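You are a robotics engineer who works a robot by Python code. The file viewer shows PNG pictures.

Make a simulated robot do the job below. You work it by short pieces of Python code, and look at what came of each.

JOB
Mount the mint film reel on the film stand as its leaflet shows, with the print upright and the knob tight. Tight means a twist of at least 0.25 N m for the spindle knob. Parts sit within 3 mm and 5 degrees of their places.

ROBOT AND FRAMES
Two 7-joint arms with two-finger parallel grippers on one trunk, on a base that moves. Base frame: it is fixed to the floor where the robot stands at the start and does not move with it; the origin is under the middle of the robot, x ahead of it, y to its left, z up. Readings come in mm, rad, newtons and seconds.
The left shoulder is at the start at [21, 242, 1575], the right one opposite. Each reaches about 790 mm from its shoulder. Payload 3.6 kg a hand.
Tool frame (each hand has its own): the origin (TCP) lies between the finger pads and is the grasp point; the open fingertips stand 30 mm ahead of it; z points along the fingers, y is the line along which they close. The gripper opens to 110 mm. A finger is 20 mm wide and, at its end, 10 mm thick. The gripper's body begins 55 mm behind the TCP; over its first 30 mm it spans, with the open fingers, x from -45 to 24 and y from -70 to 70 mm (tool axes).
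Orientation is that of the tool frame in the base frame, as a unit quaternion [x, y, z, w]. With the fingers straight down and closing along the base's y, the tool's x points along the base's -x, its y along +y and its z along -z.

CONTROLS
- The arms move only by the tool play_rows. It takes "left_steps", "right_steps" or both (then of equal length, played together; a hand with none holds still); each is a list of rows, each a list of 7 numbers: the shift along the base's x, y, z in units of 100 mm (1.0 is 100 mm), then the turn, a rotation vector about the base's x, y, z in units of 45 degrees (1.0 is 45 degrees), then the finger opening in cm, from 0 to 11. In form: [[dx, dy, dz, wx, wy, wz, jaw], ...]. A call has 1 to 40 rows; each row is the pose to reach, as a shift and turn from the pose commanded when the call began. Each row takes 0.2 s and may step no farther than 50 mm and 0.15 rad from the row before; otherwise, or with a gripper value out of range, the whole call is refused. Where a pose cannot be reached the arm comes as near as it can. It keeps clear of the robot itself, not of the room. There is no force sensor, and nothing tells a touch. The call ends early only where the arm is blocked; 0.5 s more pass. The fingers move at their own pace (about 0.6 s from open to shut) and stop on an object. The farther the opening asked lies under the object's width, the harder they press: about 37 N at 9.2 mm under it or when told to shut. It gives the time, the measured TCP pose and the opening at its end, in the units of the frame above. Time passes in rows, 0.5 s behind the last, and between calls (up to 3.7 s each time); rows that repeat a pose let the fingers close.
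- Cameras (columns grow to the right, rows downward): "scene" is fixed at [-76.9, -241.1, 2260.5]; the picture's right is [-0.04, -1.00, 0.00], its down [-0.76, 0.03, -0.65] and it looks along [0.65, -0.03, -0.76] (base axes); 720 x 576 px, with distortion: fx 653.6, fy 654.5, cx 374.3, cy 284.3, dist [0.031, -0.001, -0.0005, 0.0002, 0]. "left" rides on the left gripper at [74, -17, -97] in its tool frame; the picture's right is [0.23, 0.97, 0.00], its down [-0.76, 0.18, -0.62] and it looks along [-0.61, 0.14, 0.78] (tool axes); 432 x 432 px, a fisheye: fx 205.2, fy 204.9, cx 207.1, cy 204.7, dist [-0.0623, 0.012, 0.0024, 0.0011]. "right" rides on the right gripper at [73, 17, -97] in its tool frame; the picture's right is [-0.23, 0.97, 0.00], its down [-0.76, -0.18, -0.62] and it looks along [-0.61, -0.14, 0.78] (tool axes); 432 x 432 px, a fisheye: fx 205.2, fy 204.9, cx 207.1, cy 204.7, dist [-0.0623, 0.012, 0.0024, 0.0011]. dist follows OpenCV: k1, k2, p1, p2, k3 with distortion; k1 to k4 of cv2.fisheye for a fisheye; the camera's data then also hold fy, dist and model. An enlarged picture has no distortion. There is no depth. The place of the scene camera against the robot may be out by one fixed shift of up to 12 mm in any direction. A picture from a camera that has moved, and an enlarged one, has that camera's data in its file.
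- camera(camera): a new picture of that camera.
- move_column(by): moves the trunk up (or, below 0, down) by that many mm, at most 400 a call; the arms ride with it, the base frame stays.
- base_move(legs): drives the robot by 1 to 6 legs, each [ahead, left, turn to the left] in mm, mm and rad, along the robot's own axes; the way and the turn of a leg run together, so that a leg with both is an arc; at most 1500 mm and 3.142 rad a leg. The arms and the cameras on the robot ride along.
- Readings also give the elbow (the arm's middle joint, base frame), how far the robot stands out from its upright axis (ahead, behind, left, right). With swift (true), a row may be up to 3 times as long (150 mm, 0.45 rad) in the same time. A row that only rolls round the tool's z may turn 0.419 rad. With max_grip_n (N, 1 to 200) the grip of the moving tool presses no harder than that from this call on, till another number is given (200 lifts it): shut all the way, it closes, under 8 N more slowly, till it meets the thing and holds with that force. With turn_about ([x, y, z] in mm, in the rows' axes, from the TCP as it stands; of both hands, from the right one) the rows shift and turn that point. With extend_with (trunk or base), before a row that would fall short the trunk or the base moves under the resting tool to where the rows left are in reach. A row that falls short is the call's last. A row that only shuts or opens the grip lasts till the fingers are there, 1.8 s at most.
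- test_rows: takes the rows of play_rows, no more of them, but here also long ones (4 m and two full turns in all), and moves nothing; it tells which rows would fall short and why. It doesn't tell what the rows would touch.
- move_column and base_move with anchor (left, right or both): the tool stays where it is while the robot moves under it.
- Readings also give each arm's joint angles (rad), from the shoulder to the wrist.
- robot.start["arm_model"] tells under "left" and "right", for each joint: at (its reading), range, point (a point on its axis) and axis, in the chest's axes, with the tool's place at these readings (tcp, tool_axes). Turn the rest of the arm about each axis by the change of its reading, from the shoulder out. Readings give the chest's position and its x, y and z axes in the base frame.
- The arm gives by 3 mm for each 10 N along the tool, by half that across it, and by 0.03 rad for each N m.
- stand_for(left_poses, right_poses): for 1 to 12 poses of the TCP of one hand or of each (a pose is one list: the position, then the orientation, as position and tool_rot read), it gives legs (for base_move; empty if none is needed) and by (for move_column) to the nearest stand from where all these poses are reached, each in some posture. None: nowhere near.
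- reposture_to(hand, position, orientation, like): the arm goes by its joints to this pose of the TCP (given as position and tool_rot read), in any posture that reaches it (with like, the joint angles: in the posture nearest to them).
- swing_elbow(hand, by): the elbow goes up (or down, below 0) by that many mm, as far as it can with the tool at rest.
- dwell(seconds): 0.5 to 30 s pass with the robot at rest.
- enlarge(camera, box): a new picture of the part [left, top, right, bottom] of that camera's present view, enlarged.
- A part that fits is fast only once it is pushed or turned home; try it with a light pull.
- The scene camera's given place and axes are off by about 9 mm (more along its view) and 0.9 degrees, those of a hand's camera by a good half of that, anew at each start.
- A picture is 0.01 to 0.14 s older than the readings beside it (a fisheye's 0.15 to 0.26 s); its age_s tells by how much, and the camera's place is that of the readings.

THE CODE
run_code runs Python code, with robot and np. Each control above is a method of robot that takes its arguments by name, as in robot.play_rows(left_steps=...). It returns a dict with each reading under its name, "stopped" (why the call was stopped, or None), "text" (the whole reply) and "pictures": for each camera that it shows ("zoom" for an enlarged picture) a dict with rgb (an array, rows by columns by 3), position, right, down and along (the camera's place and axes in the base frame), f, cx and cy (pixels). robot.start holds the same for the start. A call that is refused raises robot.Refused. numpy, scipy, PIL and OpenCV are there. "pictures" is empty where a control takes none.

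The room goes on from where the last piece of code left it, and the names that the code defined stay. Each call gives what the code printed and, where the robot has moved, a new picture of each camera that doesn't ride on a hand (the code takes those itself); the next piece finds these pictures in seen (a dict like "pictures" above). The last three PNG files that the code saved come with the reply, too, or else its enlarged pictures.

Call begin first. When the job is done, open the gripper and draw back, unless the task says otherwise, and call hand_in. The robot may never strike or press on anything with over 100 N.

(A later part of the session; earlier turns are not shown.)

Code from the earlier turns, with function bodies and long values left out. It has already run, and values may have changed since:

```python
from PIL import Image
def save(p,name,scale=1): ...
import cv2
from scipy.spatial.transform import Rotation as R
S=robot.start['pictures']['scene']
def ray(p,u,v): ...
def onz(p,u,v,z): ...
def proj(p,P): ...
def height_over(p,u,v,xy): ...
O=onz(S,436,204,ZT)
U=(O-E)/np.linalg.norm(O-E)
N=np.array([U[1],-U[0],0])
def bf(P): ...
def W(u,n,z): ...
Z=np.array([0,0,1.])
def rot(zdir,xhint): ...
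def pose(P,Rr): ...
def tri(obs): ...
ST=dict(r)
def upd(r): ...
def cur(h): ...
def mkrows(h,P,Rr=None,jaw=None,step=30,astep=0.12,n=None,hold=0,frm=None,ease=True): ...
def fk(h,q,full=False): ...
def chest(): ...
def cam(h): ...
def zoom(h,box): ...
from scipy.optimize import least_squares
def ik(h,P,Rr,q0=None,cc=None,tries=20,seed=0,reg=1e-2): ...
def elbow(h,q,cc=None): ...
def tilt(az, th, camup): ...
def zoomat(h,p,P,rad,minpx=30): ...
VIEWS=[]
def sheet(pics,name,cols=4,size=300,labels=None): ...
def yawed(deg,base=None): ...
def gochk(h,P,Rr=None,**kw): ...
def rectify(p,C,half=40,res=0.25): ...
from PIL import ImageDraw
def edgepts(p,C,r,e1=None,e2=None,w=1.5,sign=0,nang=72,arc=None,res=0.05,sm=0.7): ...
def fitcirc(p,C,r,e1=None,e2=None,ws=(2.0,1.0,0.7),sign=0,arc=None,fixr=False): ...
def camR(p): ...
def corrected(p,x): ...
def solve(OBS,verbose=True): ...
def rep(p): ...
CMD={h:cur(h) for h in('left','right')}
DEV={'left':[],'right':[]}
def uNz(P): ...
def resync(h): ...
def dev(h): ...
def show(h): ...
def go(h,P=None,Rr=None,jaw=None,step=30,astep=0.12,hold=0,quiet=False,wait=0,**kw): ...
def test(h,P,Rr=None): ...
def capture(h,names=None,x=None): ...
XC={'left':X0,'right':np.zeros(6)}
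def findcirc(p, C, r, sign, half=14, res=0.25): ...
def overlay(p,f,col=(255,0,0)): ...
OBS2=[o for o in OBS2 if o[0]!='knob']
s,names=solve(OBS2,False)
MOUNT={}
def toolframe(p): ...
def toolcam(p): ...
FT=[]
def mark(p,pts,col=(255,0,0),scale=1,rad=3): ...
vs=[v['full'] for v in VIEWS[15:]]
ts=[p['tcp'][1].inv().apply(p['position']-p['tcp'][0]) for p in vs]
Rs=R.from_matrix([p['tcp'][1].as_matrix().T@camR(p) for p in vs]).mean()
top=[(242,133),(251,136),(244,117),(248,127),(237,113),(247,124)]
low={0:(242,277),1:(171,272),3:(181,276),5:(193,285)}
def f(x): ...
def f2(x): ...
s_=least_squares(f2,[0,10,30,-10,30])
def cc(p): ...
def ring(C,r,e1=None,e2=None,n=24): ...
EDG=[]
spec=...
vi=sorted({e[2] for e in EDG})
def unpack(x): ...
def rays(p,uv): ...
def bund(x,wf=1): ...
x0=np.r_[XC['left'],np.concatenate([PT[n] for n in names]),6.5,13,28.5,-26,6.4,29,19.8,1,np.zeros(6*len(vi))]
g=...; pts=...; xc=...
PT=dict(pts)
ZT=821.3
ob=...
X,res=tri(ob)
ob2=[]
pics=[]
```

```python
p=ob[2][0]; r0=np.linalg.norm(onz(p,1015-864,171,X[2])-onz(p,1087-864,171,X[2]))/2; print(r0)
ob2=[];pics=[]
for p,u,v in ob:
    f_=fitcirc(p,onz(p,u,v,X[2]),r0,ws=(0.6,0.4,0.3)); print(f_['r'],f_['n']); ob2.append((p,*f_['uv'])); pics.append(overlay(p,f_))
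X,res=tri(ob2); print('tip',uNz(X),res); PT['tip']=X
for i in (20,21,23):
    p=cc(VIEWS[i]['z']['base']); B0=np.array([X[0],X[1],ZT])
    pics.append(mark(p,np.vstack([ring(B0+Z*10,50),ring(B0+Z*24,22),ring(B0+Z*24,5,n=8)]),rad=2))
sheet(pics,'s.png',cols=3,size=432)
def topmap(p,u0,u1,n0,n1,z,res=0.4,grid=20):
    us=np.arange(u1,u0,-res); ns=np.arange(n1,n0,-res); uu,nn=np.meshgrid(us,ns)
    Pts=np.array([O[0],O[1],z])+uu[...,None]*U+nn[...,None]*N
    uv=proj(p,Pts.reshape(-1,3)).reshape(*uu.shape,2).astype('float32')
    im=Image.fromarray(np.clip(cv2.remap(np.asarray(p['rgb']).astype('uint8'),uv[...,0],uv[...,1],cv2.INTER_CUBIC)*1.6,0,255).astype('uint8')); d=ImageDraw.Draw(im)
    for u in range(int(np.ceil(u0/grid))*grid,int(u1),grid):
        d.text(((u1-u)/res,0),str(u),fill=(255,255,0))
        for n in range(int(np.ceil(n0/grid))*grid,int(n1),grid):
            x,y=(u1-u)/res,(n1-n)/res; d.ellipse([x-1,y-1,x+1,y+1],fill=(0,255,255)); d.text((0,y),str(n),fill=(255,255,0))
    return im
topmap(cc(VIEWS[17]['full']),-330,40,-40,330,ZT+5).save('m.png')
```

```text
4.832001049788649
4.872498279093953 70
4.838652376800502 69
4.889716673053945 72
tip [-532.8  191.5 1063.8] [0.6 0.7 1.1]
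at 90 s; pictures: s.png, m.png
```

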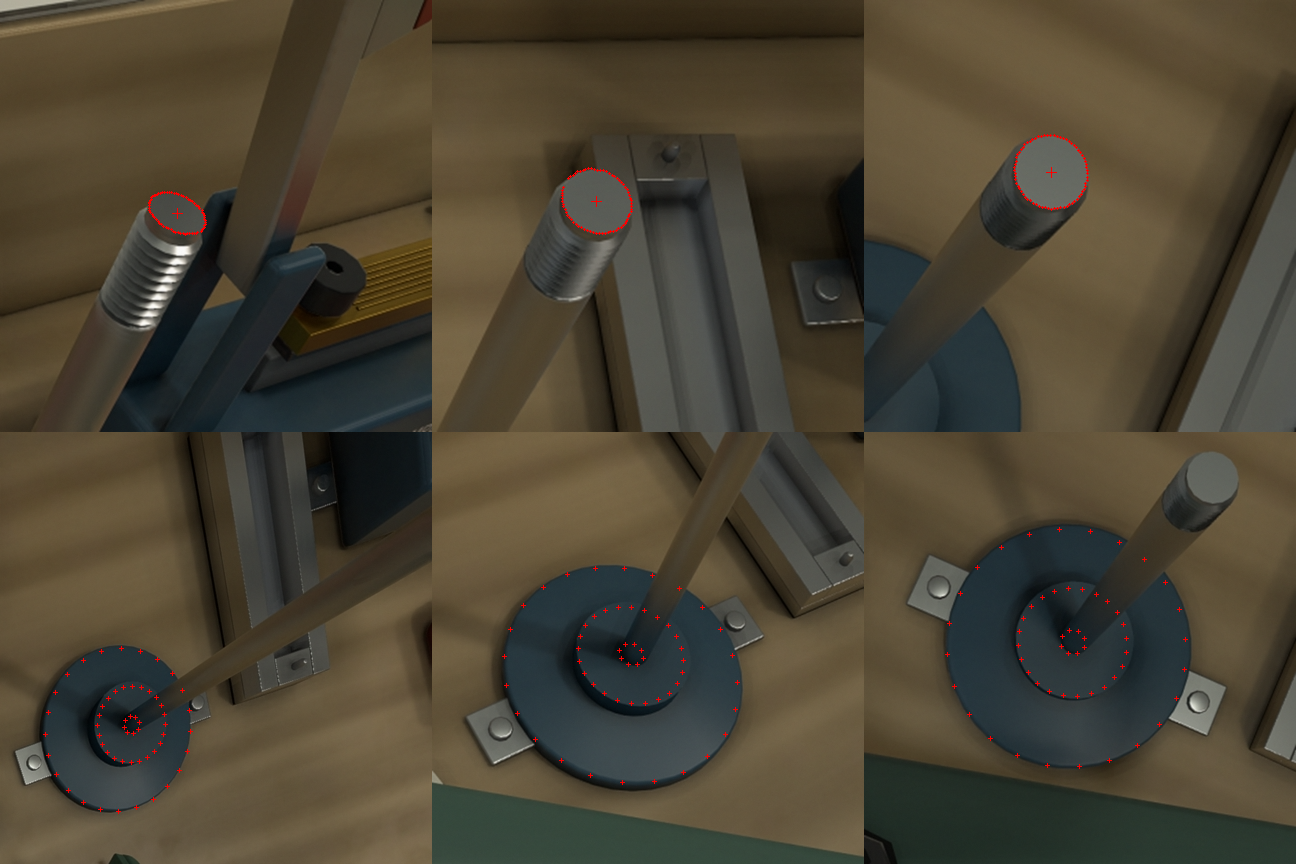

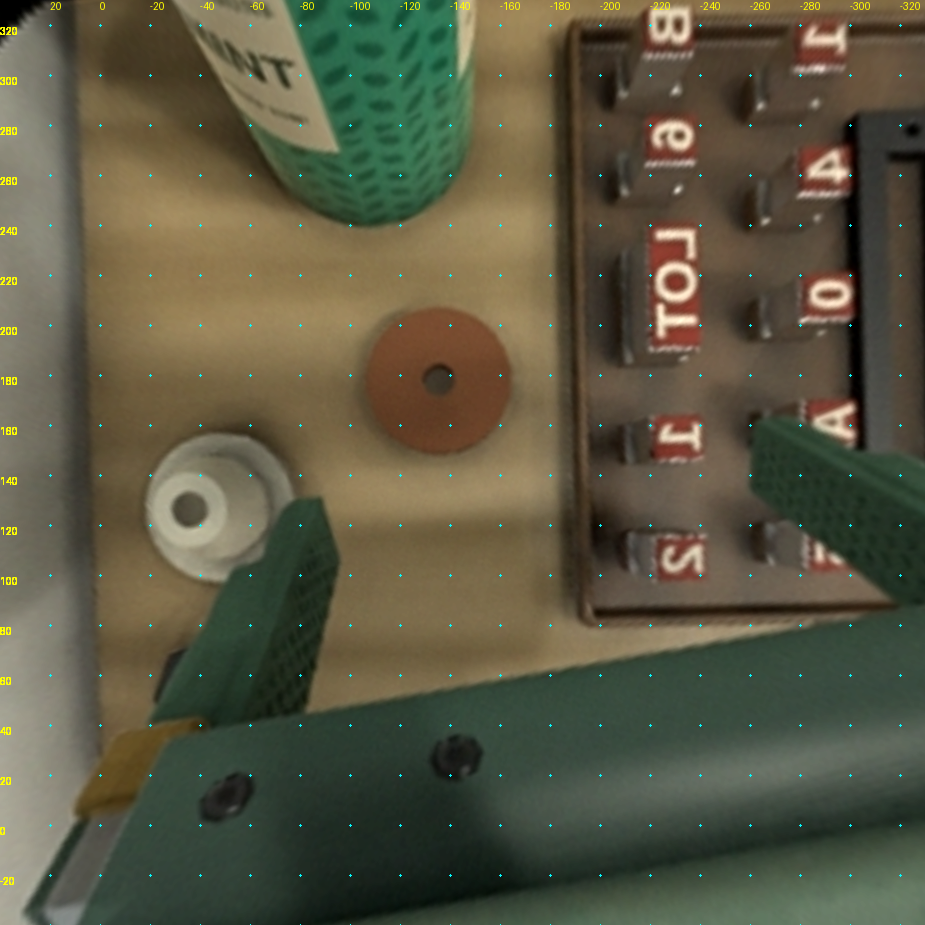

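```python
RT=tilt(0,50,1); CORNER=np.array([-10,0,30.])
def tcp_for(Pw,Rr,pt): return np.array(Pw)-Rr.apply(pt)
gochk('left',W(-200,100,1000),RT,jaw=7.0)
Pw=PT['washer'].copy(); Pw[2]=ZT+35
gochk('left',tcp_for(Pw,RT,CORNER),RT,wait=1.2)
def fit3d(p,circles,C0,ax0,ws=(1.5,0.8,0.5),fixax=False,show_=None,arcs=None,sig=None):
    # circles: (radius, offset along axis, sign); pose of a round part from one or more pictures
    ps=p if isinstance(p,list) else [p]
    C=np.array(C0,float); ax=np.array(ax0,float)/np.linalg.norm(ax0)
    def basis(ax):
        a=np.cross(ax,[0.3,0.5,0.81]); a/=np.linalg.norm(a); return a,np.cross(ax,a)
    for w in ws:
        e1,e2=basis(ax); E=[]
        for q in ps:
            for (r,dz,sg) in circles:
                e=edgepts(q,C+ax*dz,r,e1,e2,w,sg)
                if len(e): e=e[e[:,2]>0.15*np.percentile(e[:,2],75)]; E.append((q,r,dz,e[:,:2]))
        def F(x):
            a=ax+(0 if fixax else e1*x[3]+e2*x[4]); a=a/np.linalg.norm(a); res=[]
            for q,r,dz,uv in E:
                d=rays(q,uv); c=C+x[:3]+a*dz; t=((c-q['position'])@a)/(d@a); P=q['position']+d*t[:,None]
                res.append(np.linalg.norm(P-c,axis=1)-r)
            return np.r_[np.concatenate(res),x[3:]*0.1]
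        s=least_squares(F,np.zeros(5),loss='cauchy',f_scale=0.1*w,x_scale=[1,1,1,.02,.02])
        C=C+s.x[:3]
        if not fixax: ax=ax+e1*s.x[3]+e2*s.x[4]; ax/=np.linalg.norm(ax)
    good=np.abs(s.fun[:-2])<0.12
    out=dict(C=C,ax=ax,n=int(good.sum()),of=len(good),rms=float(np.sqrt(np.mean(s.fun[:-2][good]**2))))
    k=0; ims={}
    for q,r,dz,uv in E:
        im=ims.setdefault(id(q),Image.fromarray(np.clip(np.asarray(q['rgb'])*1.4,0,255).astype('uint8'))); d=ImageDraw.Draw(im)
        for (x,y),g_ in zip(uv,good[k:k+len(uv)]): d.ellipse([x-1,y-1,x+1,y+1],fill=(0,255,0) if g_ else (255,0,0))
        k+=len(uv)
    out['ims']=[np.array(i) for i in ims.values()]
    return out
def intool(p,P,v=None):
    t,M=toolframe(p); return (M.T@(P-t)) if v is None else (M.T@(P-t),M.T@v)
BB=np.stack([U,N,Z])
WASH=[(6.41,0,1),(28.83,0,0)]
def look(h,P,rad):
    p=cam(h); return p,cc(zoomat(h,cc(p),P,rad))
def rawp(q): return corrected(q,np.zeros(6))
p=cam('left'); zr=zoomat('left',cc(p),PT['washer'],42); zc=cc(zr)
C,sc=findcirc(zc,PT['washer'],6.4,1,half=6); o=fit3d(zc,WASH,C,Z,fixax=True)
print(uNz(o['C']),o['n'],o['of'],o['rms'],'tool',intool(zr,o['C']).round(2),'rel corner',(BB@toolframe(zr)[1]@(intool(zr,o['C'])-CORNER)).round(2))
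sheet([p,o['ims'][0]],'s.png',cols=2,size=600)
save(zoom('scene',[470,130,600,260]),'sc.png')
```

```text
left cmd [-200.  100. 1000.] dev [ 1.3  0.3 -1.2] [ 1.  1. -3.] w 69.6 q [ 0.77  1.54 -1.55  2.   -0.13 -0.56 -1.18] elb [ -93. -231. 1318.]
left cmd [-135.9  160.8  883.2] dev [3.2 1.3 0.5] [3. 3. 1.] w 69.6 q [ 0.53  1.15 -1.31  1.27 -0.94 -0.19 -0.65] elb [-133. -176. 1221.]
[-136.4  177.7  830.4] 144 144 0.04213149250871688 tool [-30.56   1.57  45.77] rel corner [ -1.51  -1.18 -25.89]
at 95 s; pictures: scene, s.png, sc.png
```

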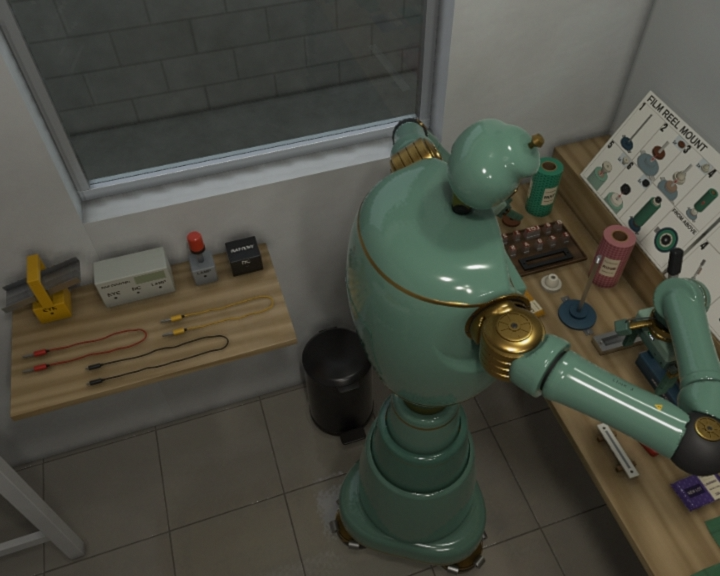

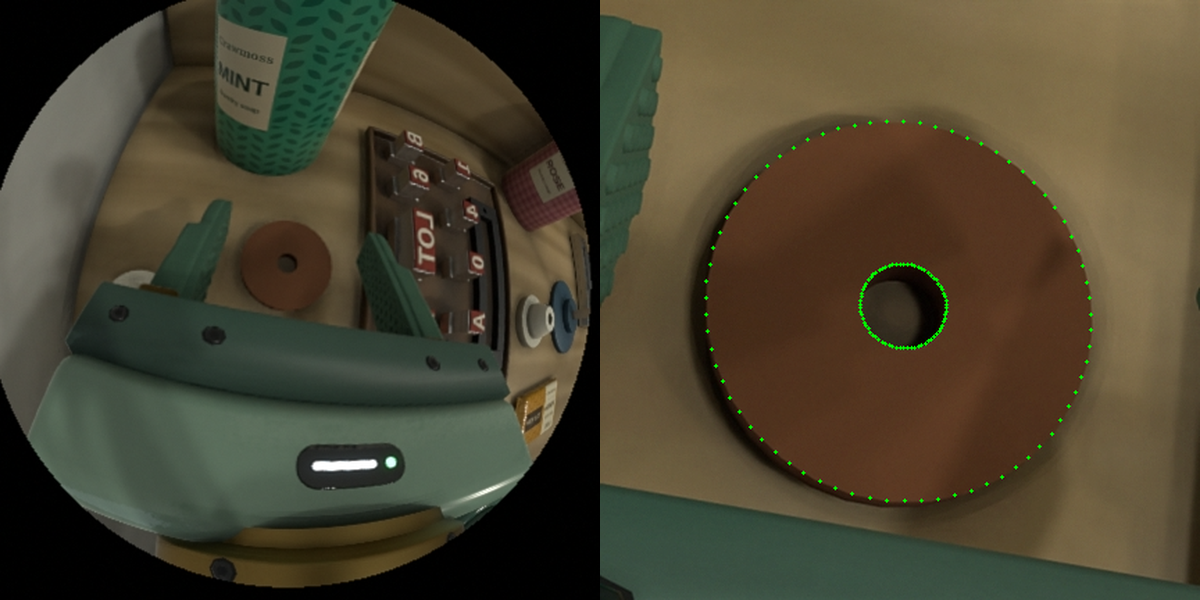

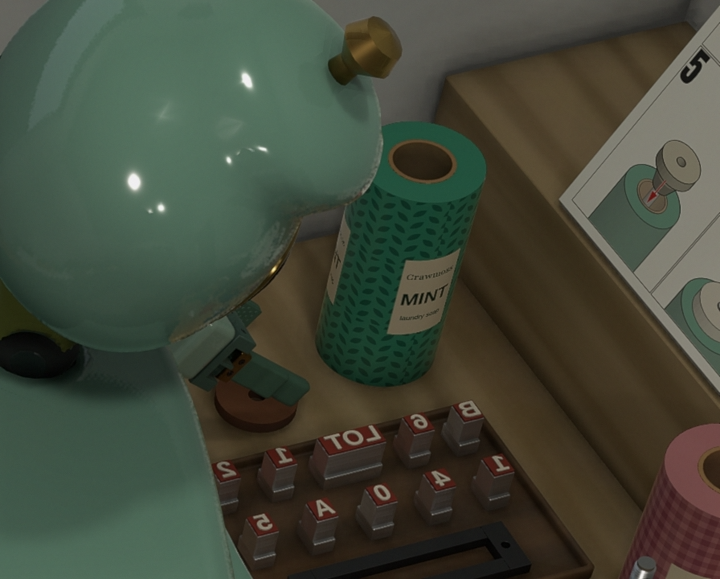

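```python
def rebias(h):
    m=np.mean(DEV[h],0); print('bias',m.round(4),len(DEV[h]))
    CMD[h]=(CMD[h][0]+BB.T@m[:3],R.from_rotvec(BB.T@m[3:])*CMD[h][1]); DEV[h].clear()
rebias('left')
def rel(h,du=0,dn=0,dz=0,**kw): return go(h,CMD[h][0]+U*du+N*dn+Z*dz,**kw)
go('left',CMD['left'][0]+U*-1.5+N*-1.2-Z*26,RT,jaw=6.7,step=8,wait=1)
def meas(h,guess,circles,rad,fixax=True,ax=Z,find=None):
    p=cam(h); zr=zoomat(h,cc(p),guess,rad); zc=cc(zr); C=guess
    if find: C,sc=findcirc(zc,guess,*find,half=6)
    o=fit3d(zc,circles,C,ax,fixax=fixax); o['p']=p; o['zr']=zr; o['tool'],o['tax']=intool(zr,o['C'],o['ax'])
    o['rel']=BB@toolframe(zr)[1]@(o['tool']-CORNER)
    print('at',uNz(o['C']),'ax',(BB@o['ax']).round(4),o['n'],'/',o['of'],round(o['rms'],3),'tool',o['tool'].round(2),o['tax'].round(4),'rel corner',o['rel'].round(2))
    return o
o=meas('left',PT['washer'],WASH,42,find=(6.4,1)); sheet([o['p'],o['ims'][0]],'s.png',cols=2,size=600)
```

```text
bias [ 1.4739e+00  5.0340e-01 -2.9000e-03  4.0000e-04  3.2000e-03 -3.0000e-04] 15
left cmd [-136.   160.2  857.2] dev [-0.4 -0.1 -0.8] [3. 3. 1.] w 66.8 q [ 0.45  1.08 -1.21  1.17 -1.18 -0.17 -0.48] elb [-145. -178. 1198.]
at [-134.4  177.2  829.3] ax [-0.  0.  1.] 140 / 141 0.04 tool [-10.04  -0.94  30.35] [ 0.765  -0.0025 -0.6441] rel corner [ 0.94  0.24 -0.26]
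at 97 s; pictures: scene, s.png
```

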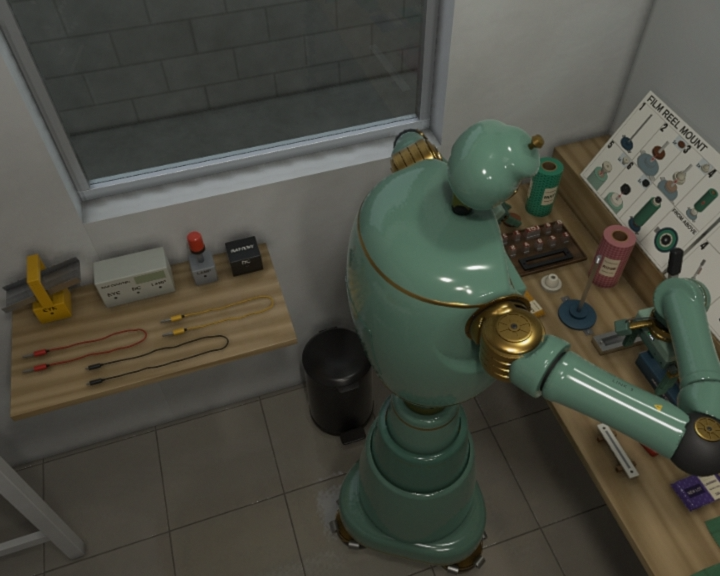

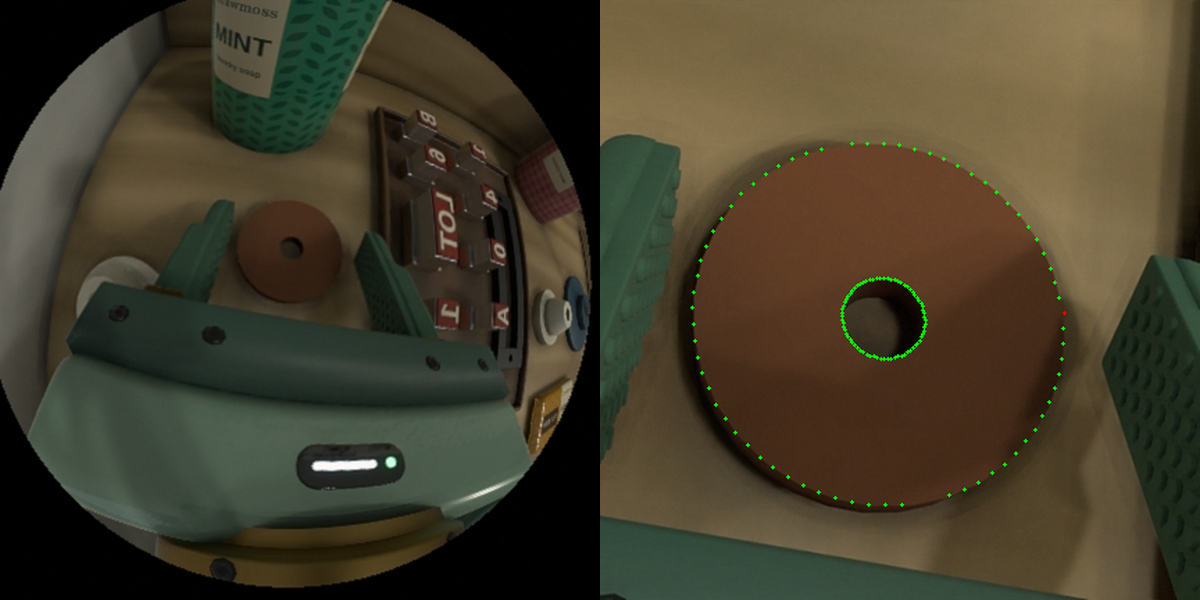

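```python
rel('left',0.7,0,-7.0,step=4,wait=0.8)
o=meas('left',o['C'],WASH,42,find=(6.4,1))
if 5.8<o['rel'][2]<8.2:
    go('left',jaw=0,hold=6,max_grip_n=28,wait=0.5)
    o=meas('left',o['C'],WASH,42,find=(6.4,1))
sheet([o['p'],o['ims'][0]],'s.png',cols=2,size=600)
```

```text
left cmd [-135.3  160.2  850.2] dev [ 0.5  1.4 -0. ] [ 2.  2. -1.] w 66.8 q [ 0.42  1.04 -1.15  1.13 -1.32 -0.15 -0.38] elb [-151. -180. 1185.]
at [-136.   176.6  829.8] ax [-0.  0.  1.] 129 / 133 0.042 tool [-4.27  0.1  25.86] [ 0.7649 -0.003  -0.6442] rel corner [-0.12  0.52  7.05]
left cmd [-135.3  160.2  850.2] dev [0.3 1.4 0.4] [-1.  2. -1.] w 56.8 q [ 0.42  1.04 -1.15  1.13 -1.32 -0.15 -0.39] elb [-151. -177. 1186.]
at [-135.8  176.2  830. ] ax [-0.  0.  1.] 133 / 138 0.038 tool [-4.85 -0.25 25.75] [ 0.7658 -0.0039 -0.643 ] rel corner [0.22 0.06 6.68]
at 101 s; pictures: scene, s.png
```

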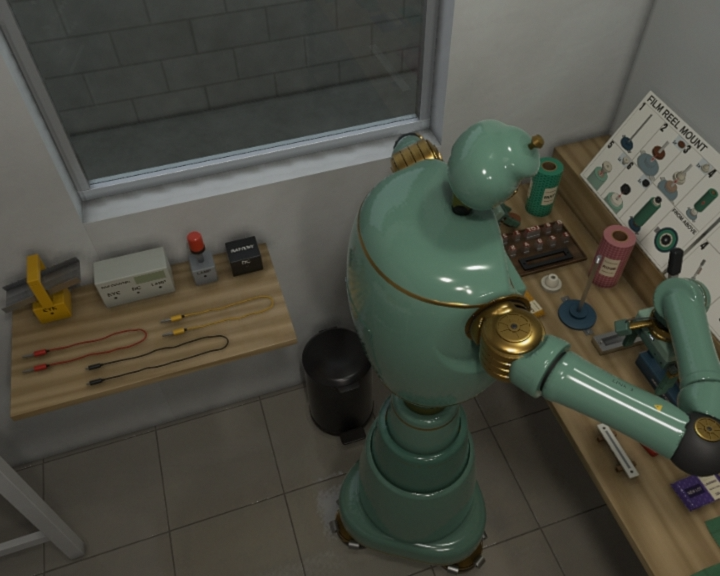

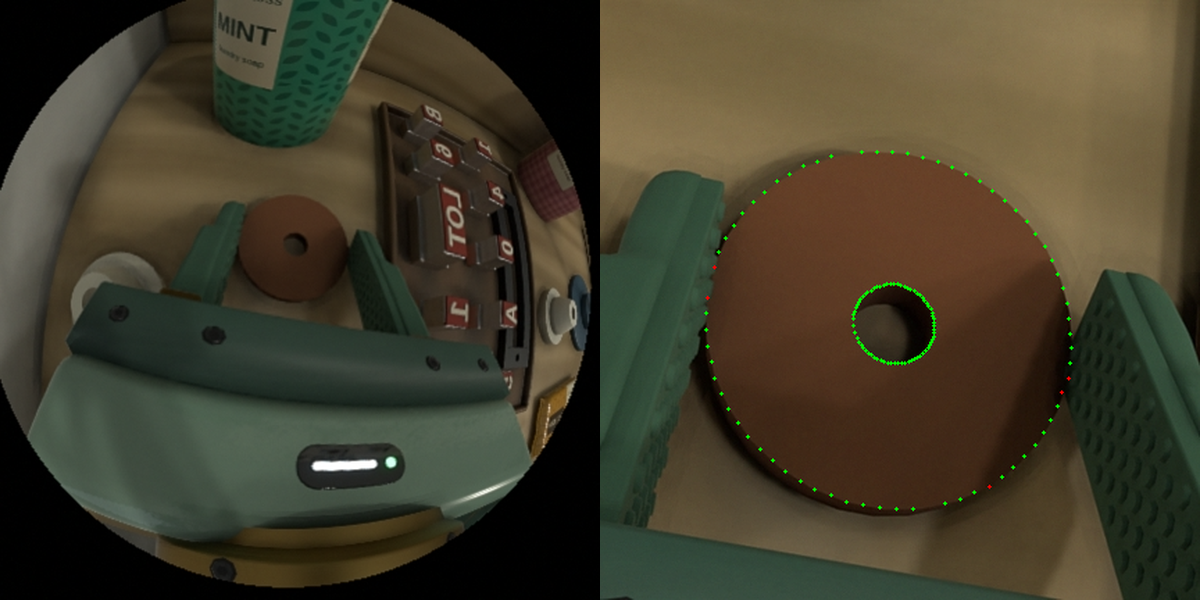

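```python
rel('left',0,0,40,step=10,wait=0.8)
def heldguess(h,o): return CMD[h][0]+CMD[h][1].apply(o['tool']), CMD[h][1].apply(o['tax'])
def measheld(h,o,circles,rad,fixax=False):
    p=cam(h); t,M=toolframe(p); g=t+M@o['tool']; zr=zoomat(h,cc(p),g,rad); zt=toolcam(zr)
    o2=fit3d(zt,circles,o['tool'],o['tax'],fixax=fixax); o2['tool']=o2['C']; o2['tax']=o2['ax']; o2['p']=p; o2['zr']=zr
    print('held: tool',o2['tool'].round(2),o2['tax'].round(4),'world ax',(BB@M@o2['tax']).round(4),o2['n'],'/',o2['of'],round(o2['rms'],3),'at',uNz(t+M@o2['tool']))
    return o2
ow=measheld('left',o,WASH,42)
X,res=tri([(cc(VIEWS[21]['full']),290,26),(cc(VIEWS[22]['full']),320,48),(cc(VIEWS[23]['full']),386,111),(S,677,254)]); print('crimper top',uNz(X),res)
X,res=tri([(cc(VIEWS[21]['full']),268,140),(cc(VIEWS[22]['full']),282,152),(cc(VIEWS[23]['full']),322,190)]); print('crimper foot',uNz(X),res)
for az,th in((90,90),(70,90),(60,80),(45,80)):
    Rr=tilt(az,th,1); P=PT['tip']-Rr.apply([73,17,110])
    print(az,th,uNz(P))
    for m,q in ik('right',P,Rr,tries=10)[:3]: print('  ',round(m,2),q.round(2),elbow('right',q))
print(ST['right_joint angles'])
sheet([ow['p'],ow['ims'][0]],'s.png',cols=2,size=600)
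```

```text
left cmd [-135.3  160.2  890.2] dev [-0.2  1.2  1.1] [ 2.  2. -1.] w 56.8 q [ 0.59  1.18 -1.39  1.32 -0.85 -0.22 -0.69] elb [-129. -174. 1231.]
held: tool [-4.94 -0.26 26.03] [ 0.7649 -0.0022 -0.6441] world ax [-0.0013  0.001   1.    ] 104 / 109 0.042 at [-134.5  176.6  870.4]
crimper top [-655.3  309.7 1156.5] [7.3 1.  4.8 9.1]
crimper foot [-817.1  344.7  798.5] [29.1 14.1 27.4]
90 90 [-642.8  174.5  990.8]
   0.63 [ 0.73  0.28 -1.1   0.9  -0.87  1.24 -2.37] [-953.  -55. 1121.]
   0.57 [ 0.58  0.16 -0.65  0.9  -1.41  1.42 -2.27] [-923.  -80. 1095.]
   0.0 [ 1.24 -0.4   2.43  0.9   0.02 -2.27  1.36] [-786.    9. 1224.]
70 90 [-630.4  137.9  990.8]
   0.76 [ 0.44  0.41 -1.    1.41 -0.67  0.57 -2.25] [-993. -131. 1083.]
   0.73 [ 0.33  0.33 -0.79  1.41 -1.03  0.67 -2.06] [-972. -154. 1066.]
   0.56 [ 0.52  0.46 -1.15  1.41 -0.37  0.52 -2.44] [-1004.  -113.  1097.]
60 80 [-629.1  116.2 1011. ]
   0.75 [ 0.86  0.6  -1.67  1.76  1.77  0.37  2.08] [-1042.   -62.  1161.]
   0.75 [ 0.57  0.58 -1.29  1.76 -0.83 -0.1  -1.57] [-1037.  -112.  1116.]
   0.73 [ 0.16  0.33 -0.7   1.76 -1.99  0.47 -1.08] [-974. -202. 1054.]
45 80 [-606.4   93.9 1011. ]
   0.65 [ 0.24  0.4  -1.05  1.86 -0.46 -0.41 -2.09] [-987. -186. 1061.]
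   0.64 [ 0.96  0.45 -1.93  1.86  2.    1.02  1.62] [-1002.   -33.  1165.]
   0.35 [-0.18 -0.05 -0.46  1.86  0.9  -0.53  2.36] [-861. -301. 1041.]
[1.691, 1.028, -1.644, 2.19, 2.199, -1.873, 1.756]
at 103 s; pictures: scene, s.png
```

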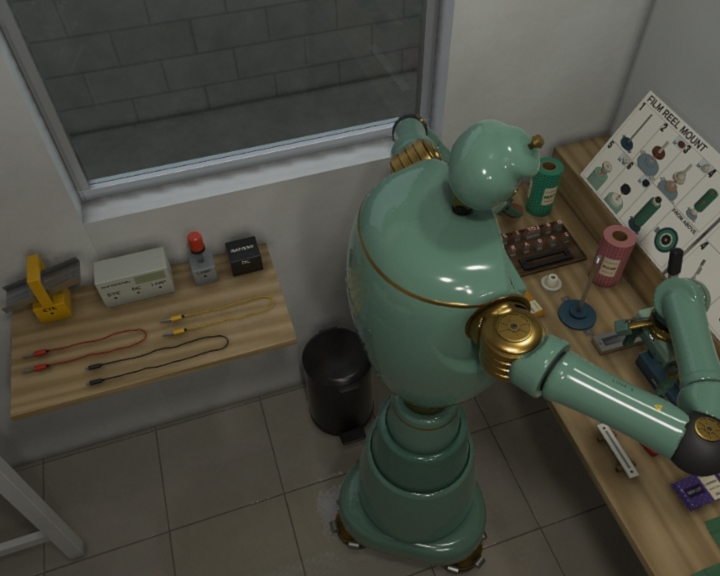

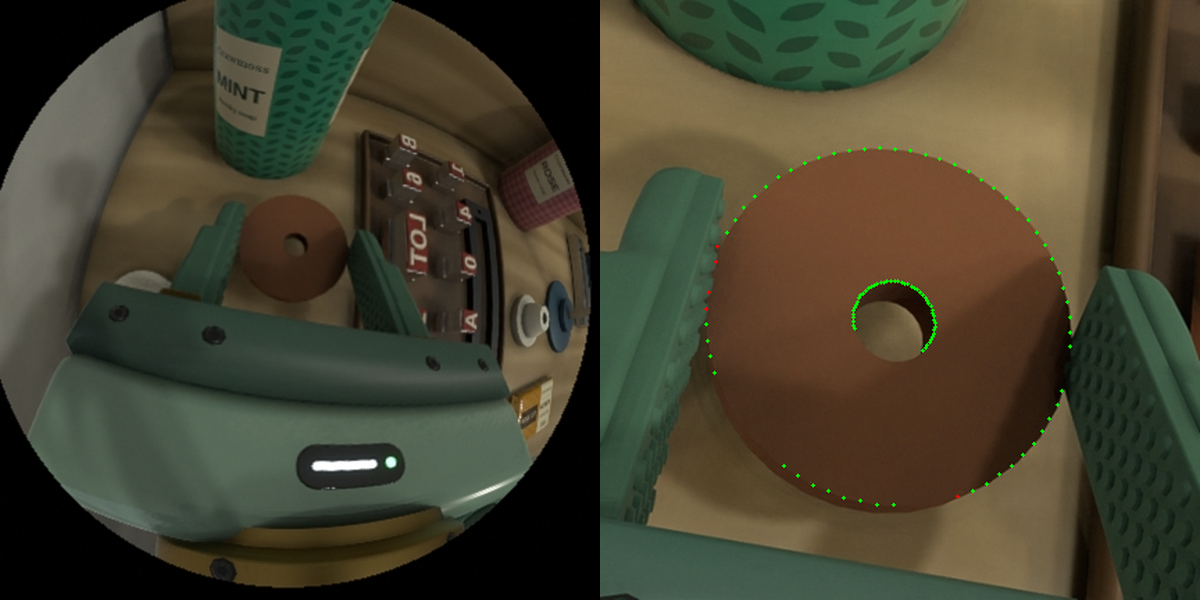

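```python
resync('right')
gochk('right',W(-800,90,1100),tilt(60,0,1),jaw=11)
gochk('right',W(-740,110,1050),tilt(60,40,1),wait=1.2); capture('right')
gochk('right',W(-700,120,1020),tilt(70,70,1),wait=1.2); capture('right')
gochk('right',W(-670,150,995),tilt(80,90,1),wait=1.2); capture('right')
sheet([v['full'] for v in VIEWS[-3:]],'s.png',cols=3,size=432)
```

```text
NOT MOVED: right hand would fall short: row 12, 13, 14, 15 (row 12: joint 3, 7 at its end (1 is at the shoulder); short by 5.0 mm and 0.07 rad; another posture of the arm reaches the last pose; with extend_with the robot looks for a place from which the rows are in reach)
Traceback (most recent call last):
  File "code29", line 2, in <module>
    gochk('right',W(-800,90,1100),tilt(60,0,1),jaw=11)
    ~~~~~^^^^^^^^^^^^^^^^^^^^^^^^^^^^^^^^^^^^^^^^^^^^^
  File "code14", line 3, in gochk
    if not t.startswith('every row'): print('NOT MOVED:',t); raise RuntimeError('unreachable')
                                                             ^^^^^^^^^^^^^^^^^^^^^^^^^^^^^^^^^
RuntimeError: unreachable
at 103 s; pictures: scene
```

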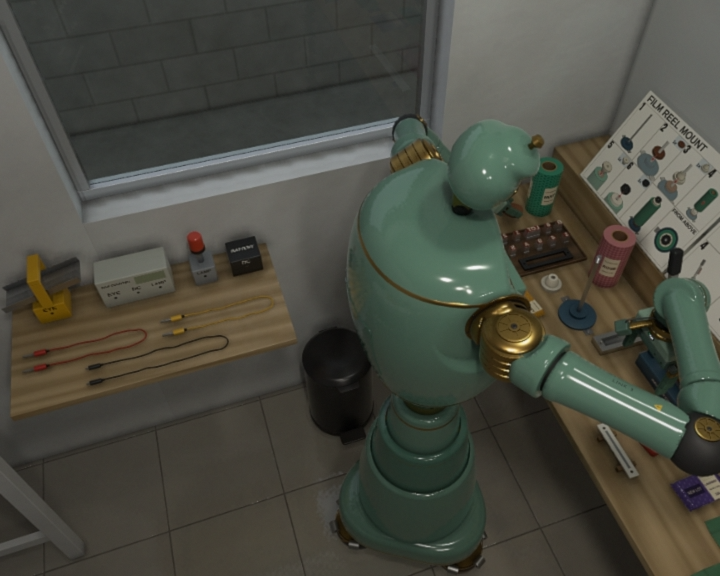

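```python
gochk('right',W(-850,90,1100),yawed(100),jaw=11)
gochk('right',W(-780,110,1060),tilt(10,30,1),wait=1.2); capture('right')
gochk('right',W(-720,120,1040),tilt(40,55,1),wait=1.2); capture('right')
gochk('right',W(-690,120,1020),tilt(65,75,1),wait=1.2); capture('right')
gochk('right',W(-670,150,995),tilt(80,90,1),wait=1.2); capture('right')
sheet([v['full'] for v in VIEWS[-4:]],'s.png',cols=2,size=560)
```

```text
right cmd [-850.   90. 1100.] dev [-0.3  1.1 -1. ] [2. 2. 5.] w 110.1 q [ 1.34  0.86 -1.45  2.08  2.   -1.92  0.07] elb [-1108.   -41.  1293.]
right cmd [-780.  110. 1060.] dev [ 0.2 -1.1  0.1] [ 4. -2. -4.] w 110.1 q [ 1.1   0.74 -1.48  2.23  1.15 -1.75 -1.29] elb [-1079.   -43.  1232.]
24 ['coneA', 'base']
right cmd [-720.  120. 1040.] dev [-0.9 -0.9 -1.4] [ 2. -2. -7.] w 110.1 q [ 0.94  0.81 -1.56  2.16  0.34 -0.93 -1.8 ] elb [-1093.   -75.  1206.]
25 ['coneA', 'coneB', 'washer', 'knob', 'rose', 'tip', 'base']
right cmd [-690.  120. 1020.] dev [-0.7 -0.3 -1. ] [ 3. -5. -1.] w 110.1 q [ 0.74  0.78 -1.42  1.82 -0.26  0.05 -2.06] elb [-1090.  -100.  1169.]
26 ['coneA', 'coneB', 'washer', 'knob', 'rose', 'mint', 'tip', 'base']
right cmd [-670.  150.  995.] dev [-0.5 -1.9 -0.4] [ 5. -3. -1.] w 110.1 q [ 0.68  0.52 -1.26  1.27 -0.45  0.85 -2.42] elb [-1019.   -84.  1127.]
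27 ['coneA', 'coneB', 'washer', 'knob', 'rose', 'mint', 'tip', 'base']
at 119 s; pictures: scene, s.png
```

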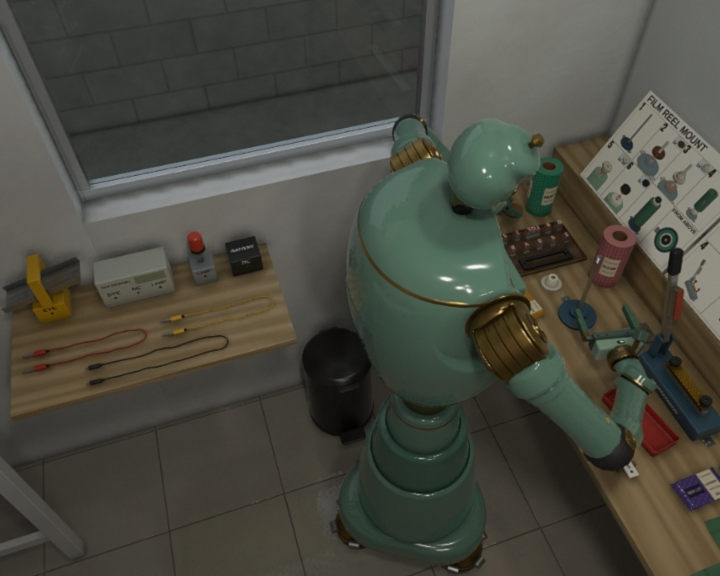

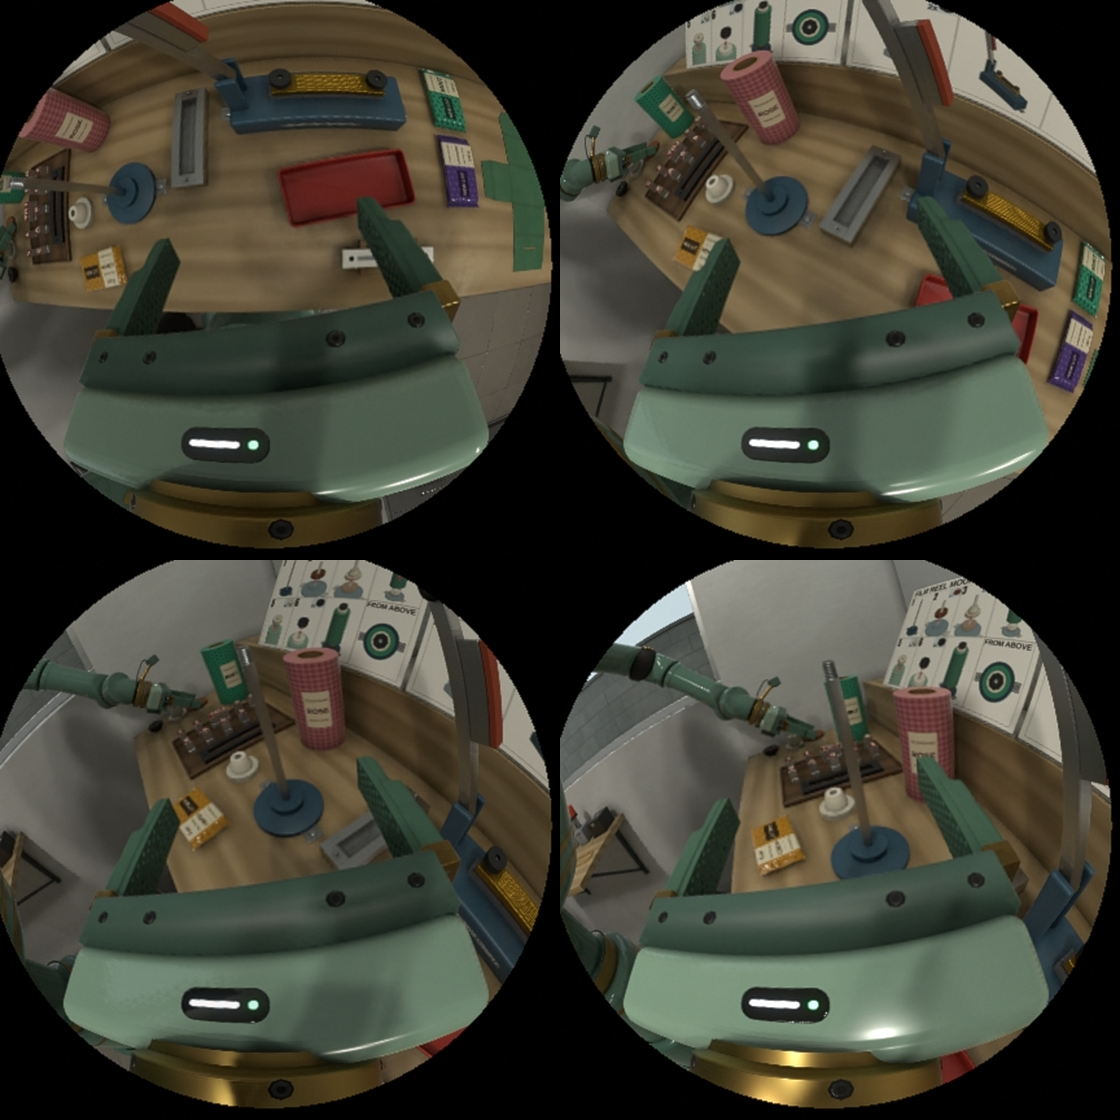

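```python
pics=[];labs=[]
for i in range(24,28):
    for nme in('coneA','tip','rose'):
        if nme in VIEWS[i]['z']: pics.append(mark(VIEWS[i]['z'][nme],[PT[nme]],rad=6)); labs.append(f'{nme}{i}')
sheet(pics,'s.png',cols=4,size=350,labels=labs)
p=VIEWS[27]['full']; zz=zoomat('right',p,CMD['left'][0]+CMD['left'][1].apply([30,0,-60]),120)
Pl,Rl=CMD['left']
Image.fromarray(mark(zz,[Pl+Rl.apply(x) for x in([74,-17,-97],[0,0,0])]+[Pl+Rl.apply(ow['tool']+ow['tax']*t) for t in range(0,230,10)],scale=2)).save('s2.png')
```

```text
at 119 s; pictures: s.png, s2.png
```

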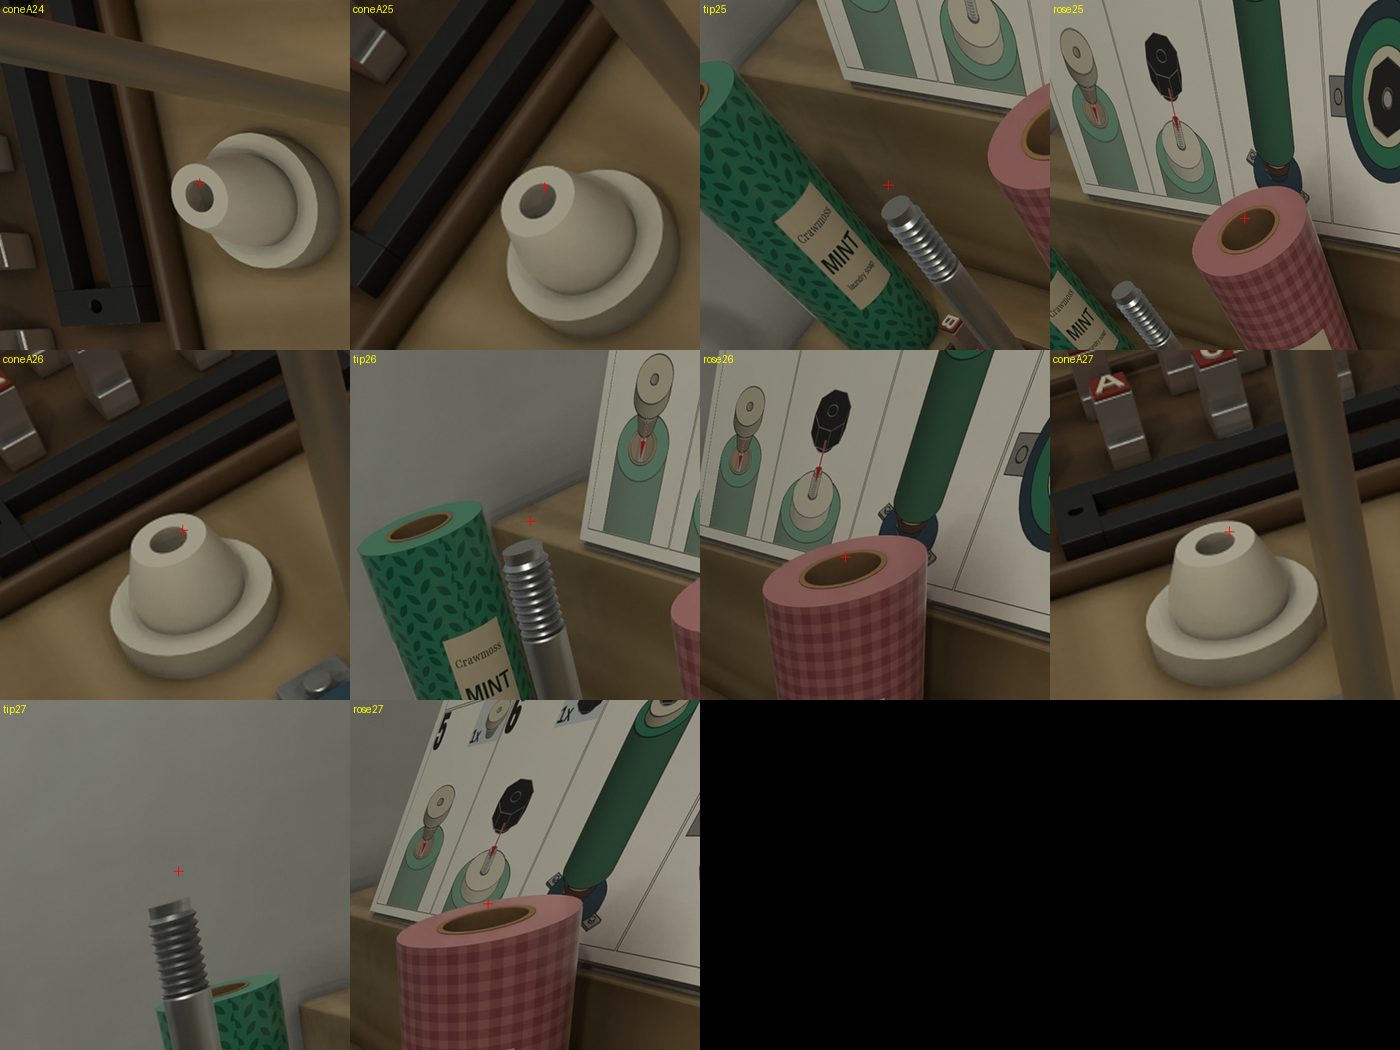

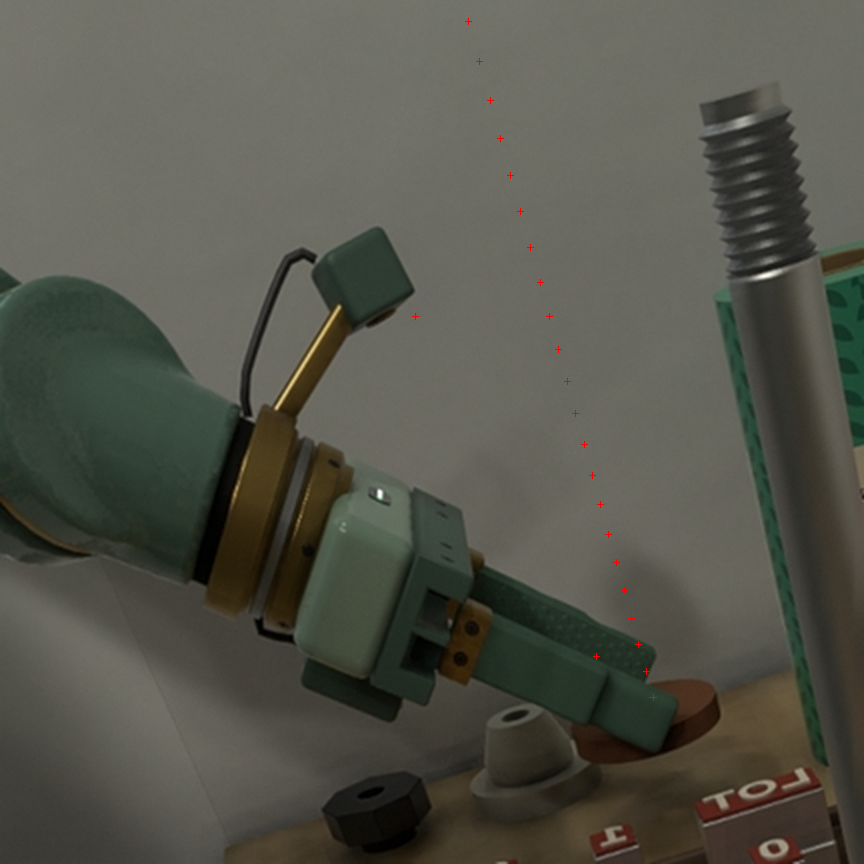

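```python
vs=[v['full'] for v in VIEWS[24:28]]
MOUNT['right']=(np.array([73,17,-97.]),R.from_matrix([p['tcp'][1].as_matrix().T@camR(p) for p in vs]).mean().as_matrix())
k=432/350
man=[(24,'coneA',199,196),(25,'coneA',537-350,200),(25,'tip',896-700,207),(25,'rose',1250-1050,230),(26,'coneA',168,540-350),(26,'tip',522-350,547-350),(26,'rose',843-700,569-350),(27,'coneA',1215-1050,543-350),(27,'tip',168,903-700),(27,'rose',486-350,919-700)]
def fr(x):
    res=[]
    for i,nme,u,v in man:
        q=corrected(VIEWS[i]['z'][nme],x[:6]); o,d=ray(q,(u+.5)*k-.5,(v+.5)*k-.5); w=PT[nme]+x[6:9]-o; res+=list(w-d*(w@d))
    return np.r_[res,x[:3]/8,x[3:6]/0.012,x[6:9]/1.5]
sr=least_squares(fr,np.zeros(9),x_scale='jac'); print(sr.x[:3].round(2),np.degrees(sr.x[3:6]).round(2),sr.x[6:].round(2),sr.fun.round(1)); XC['right']=sr.x[:6].copy()
FTR=[];pics=[]
for j in (11,6,2):
    go('right',jaw=j,hold=4,wait=0.5,quiet=True); w=ST['right_grip_width']; p=cam('right'); pt=toolcam(p)
    for sg in(-1,1):
        zz=zoomat('right',pt,np.array([0,sg*w/2,25]),22); FTR.append((w,sg,zz)); zt=toolcam(zz)
        zt['rgb']=np.clip(zt['rgb'].astype(float)*1.8,0,255)
        pics.append(mark(zt,[[x,sg*(w/2+1.1),30] for x in(-10,10)]))
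sheet(pics,'s.png',cols=3,size=432); print([f_[0] for f_ in FTR])
```

```text
[-0.89 -4.93 -4.13] [-0.1   0.36 -0.59] [-0.68  2.44  1.58] [ 0.1 -1.4 -0.2 -0.5 -0.6 -0.6  0.4  0.9  0.7  1.2  1.   1.9 -0.9 -1.4
 -1.4 -0.2 -1.  -0.4 -0.1  0.4 -0.6 -0.4 -0.4 -0.8  0.1 -0.9  0.5  0.6
  2.3  0.3 -0.1 -0.6 -0.5 -0.1  0.5 -0.9 -0.5  1.6  1.1]
[110.1, 110.1, 60.0, 60.0, 20.0, 20.0]
at 125 s; pictures: scene, s.png
```

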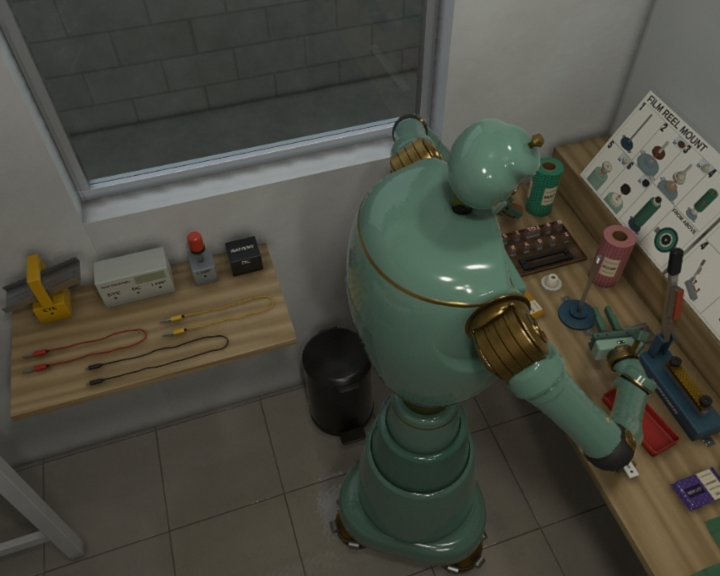

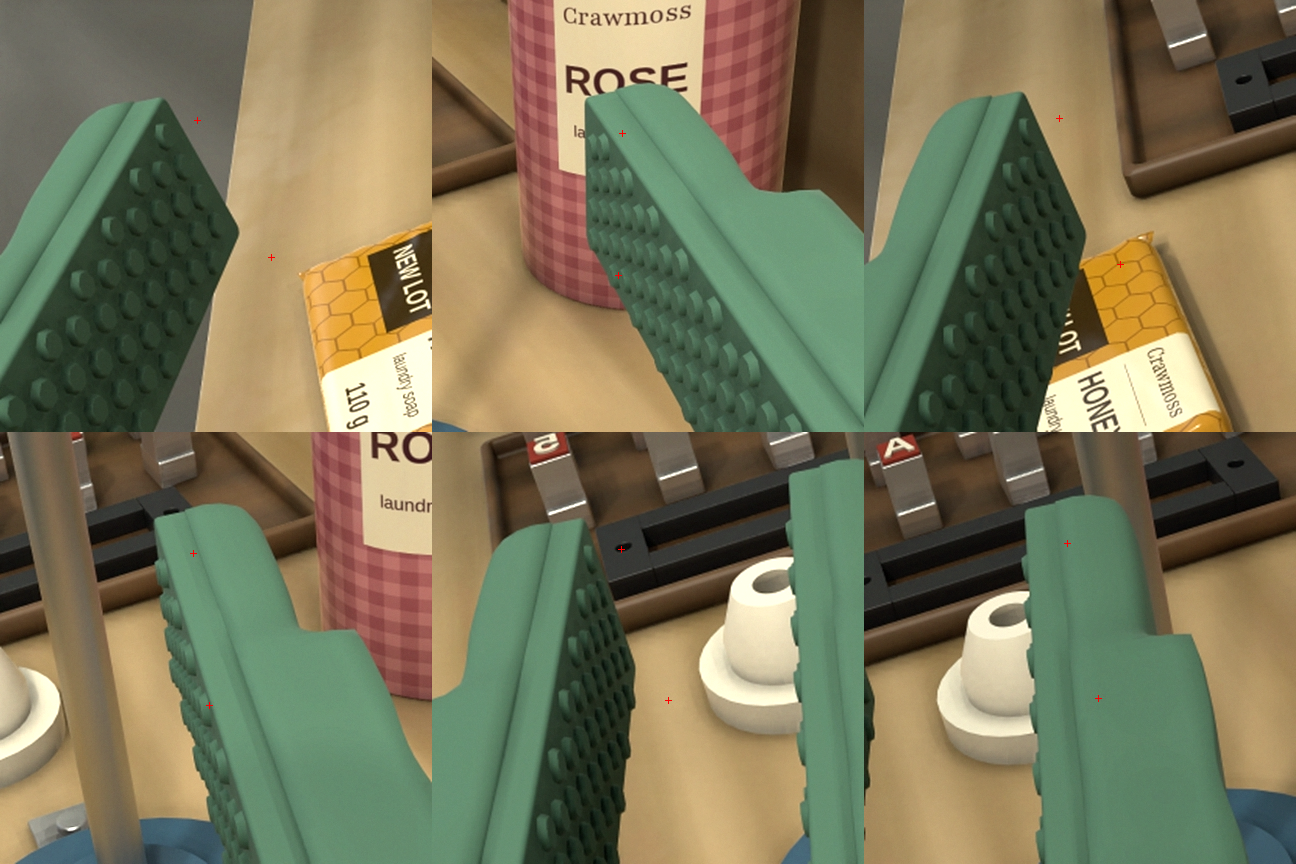

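```python
topR=[(163,98),(154,98),(158,93),(156,86),(152,88),(161,78)]; lowR={0:(239,231),1:(157,246),2:(221,236),4:(203,236)}
def fR(x):
    old=XC['right']; XC['right']=x[:6]; res=[]
    for k_,(w,sg,zz) in enumerate(FTR):
        zt=toolcam(zz); y=sg*(w/2+1.1)
        res+=list(proj(zt,[10,y,30])[0]-topR[k_])
        if k_ in lowR: res+=list(proj(zt,[-10,y,30])[0]-lowR[k_])
    XC['right']=old
    return np.r_[np.array(res)/4,fr(x)[:-3],x[6:9]/5]
sr=least_squares(fR,sr.x,x_scale='jac'); print(sr.x[:3].round(2),np.degrees(sr.x[3:6]).round(2),(BB@sr.x[6:]).round(2),sr.fun.round(1)); XC['right']=sr.x[:6].copy(); ROFF=sr.x[6:].copy()
go('right',jaw=11,hold=3,quiet=True)
def place(h,pt,Pw,Rr=None,**kw):
    Rr=CMD[h][1] if Rr is None else Rr
    return gochk(h,np.array(Pw)-Rr.apply(pt),Rr,**kw)
gochk('left',W(-220,120,1000),step=25)
place('left',ow['tool'],PT['tip']+Z*40+U*90-N*40,step=25)
place('left',ow['tool'],PT['tip']+Z*22-N*45,step=20,wait=1.2)
ow=measheld('left',ow,WASH,42)
TIP=[(4.87,0,0)]
ot=meas('left',PT['tip'],TIP,14,find=(4.87,0))
sheet([ow['p'],ow['ims'][0],ot['ims'][0],cam('right')],'s.png',cols=2,size=600)
```

```text
[ 3.41 -0.46 -3.74] [ 0.35  0.2  -0.2 ] [-2.56  0.26 -0.02] [-0.3 -1.   0.1  0.7  0.5  0.8 -0.   0.1  0.  -0.9  0.4  0.6  0.2  0.6
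 -0.4 -0.6 -0.1  1.1  0.8  0.1 -0.1 -3.3 -0.7 -0.9 -1.2 -1.1  0.3 -0.2
  0.9  1.2  1.9  1.1 -1.3 -1.4 -1.9  0.  -0.4  0.3  0.4  1.7 -0.5 -0.7
 -0.4 -1.2  0.1  0.1  1.8  1.   3.2  1.4  0.4 -0.1 -0.5  0.5  0.3 -0.3
 -0.5 -0.2 -0. ]
left cmd [-220.  120. 1000.] dev [-1.6  0.  -1.2] [2. 4. 2.] w 56.6 q [ 0.92  1.46 -1.67  2.   -0.01 -0.63 -1.25] elb [ -98. -211. 1310.]
left cmd [-443.1  134.7 1124.3] dev [ 0.5 -0.8 -0.2] [ 2.  2. -1.] w 56.6 q [ 1.15  0.98 -1.5   2.41  0.83 -1.74 -1.11] elb [-164.  -78. 1265.]
left cmd [-533.1  129.7 1106.3] dev [ 0.7 -0.2  1.3] [ 2.  2. -1.] w 56.6 q [ 1.1   0.64 -1.52  2.3   0.91 -2.06 -0.89] elb [-244.  -21. 1221.]
held: tool [-4.86 -0.25 26.16] [ 0.7634 -0.003  -0.6459] world ax [ 0.0011 -0.004   1.    ] 103 / 113 0.039 at [-533.4  146.3 1086.2]
at [-535.   191.8 1064.6] ax [-0.  0.  1.] 53 / 62 0.037 tool [ 7.78  1.25 74.87] [ 0.7661 -0.0021 -0.6428] rel corner [ -1.3   45.8  -15.22]
at 133 s; pictures: scene, s.png
```

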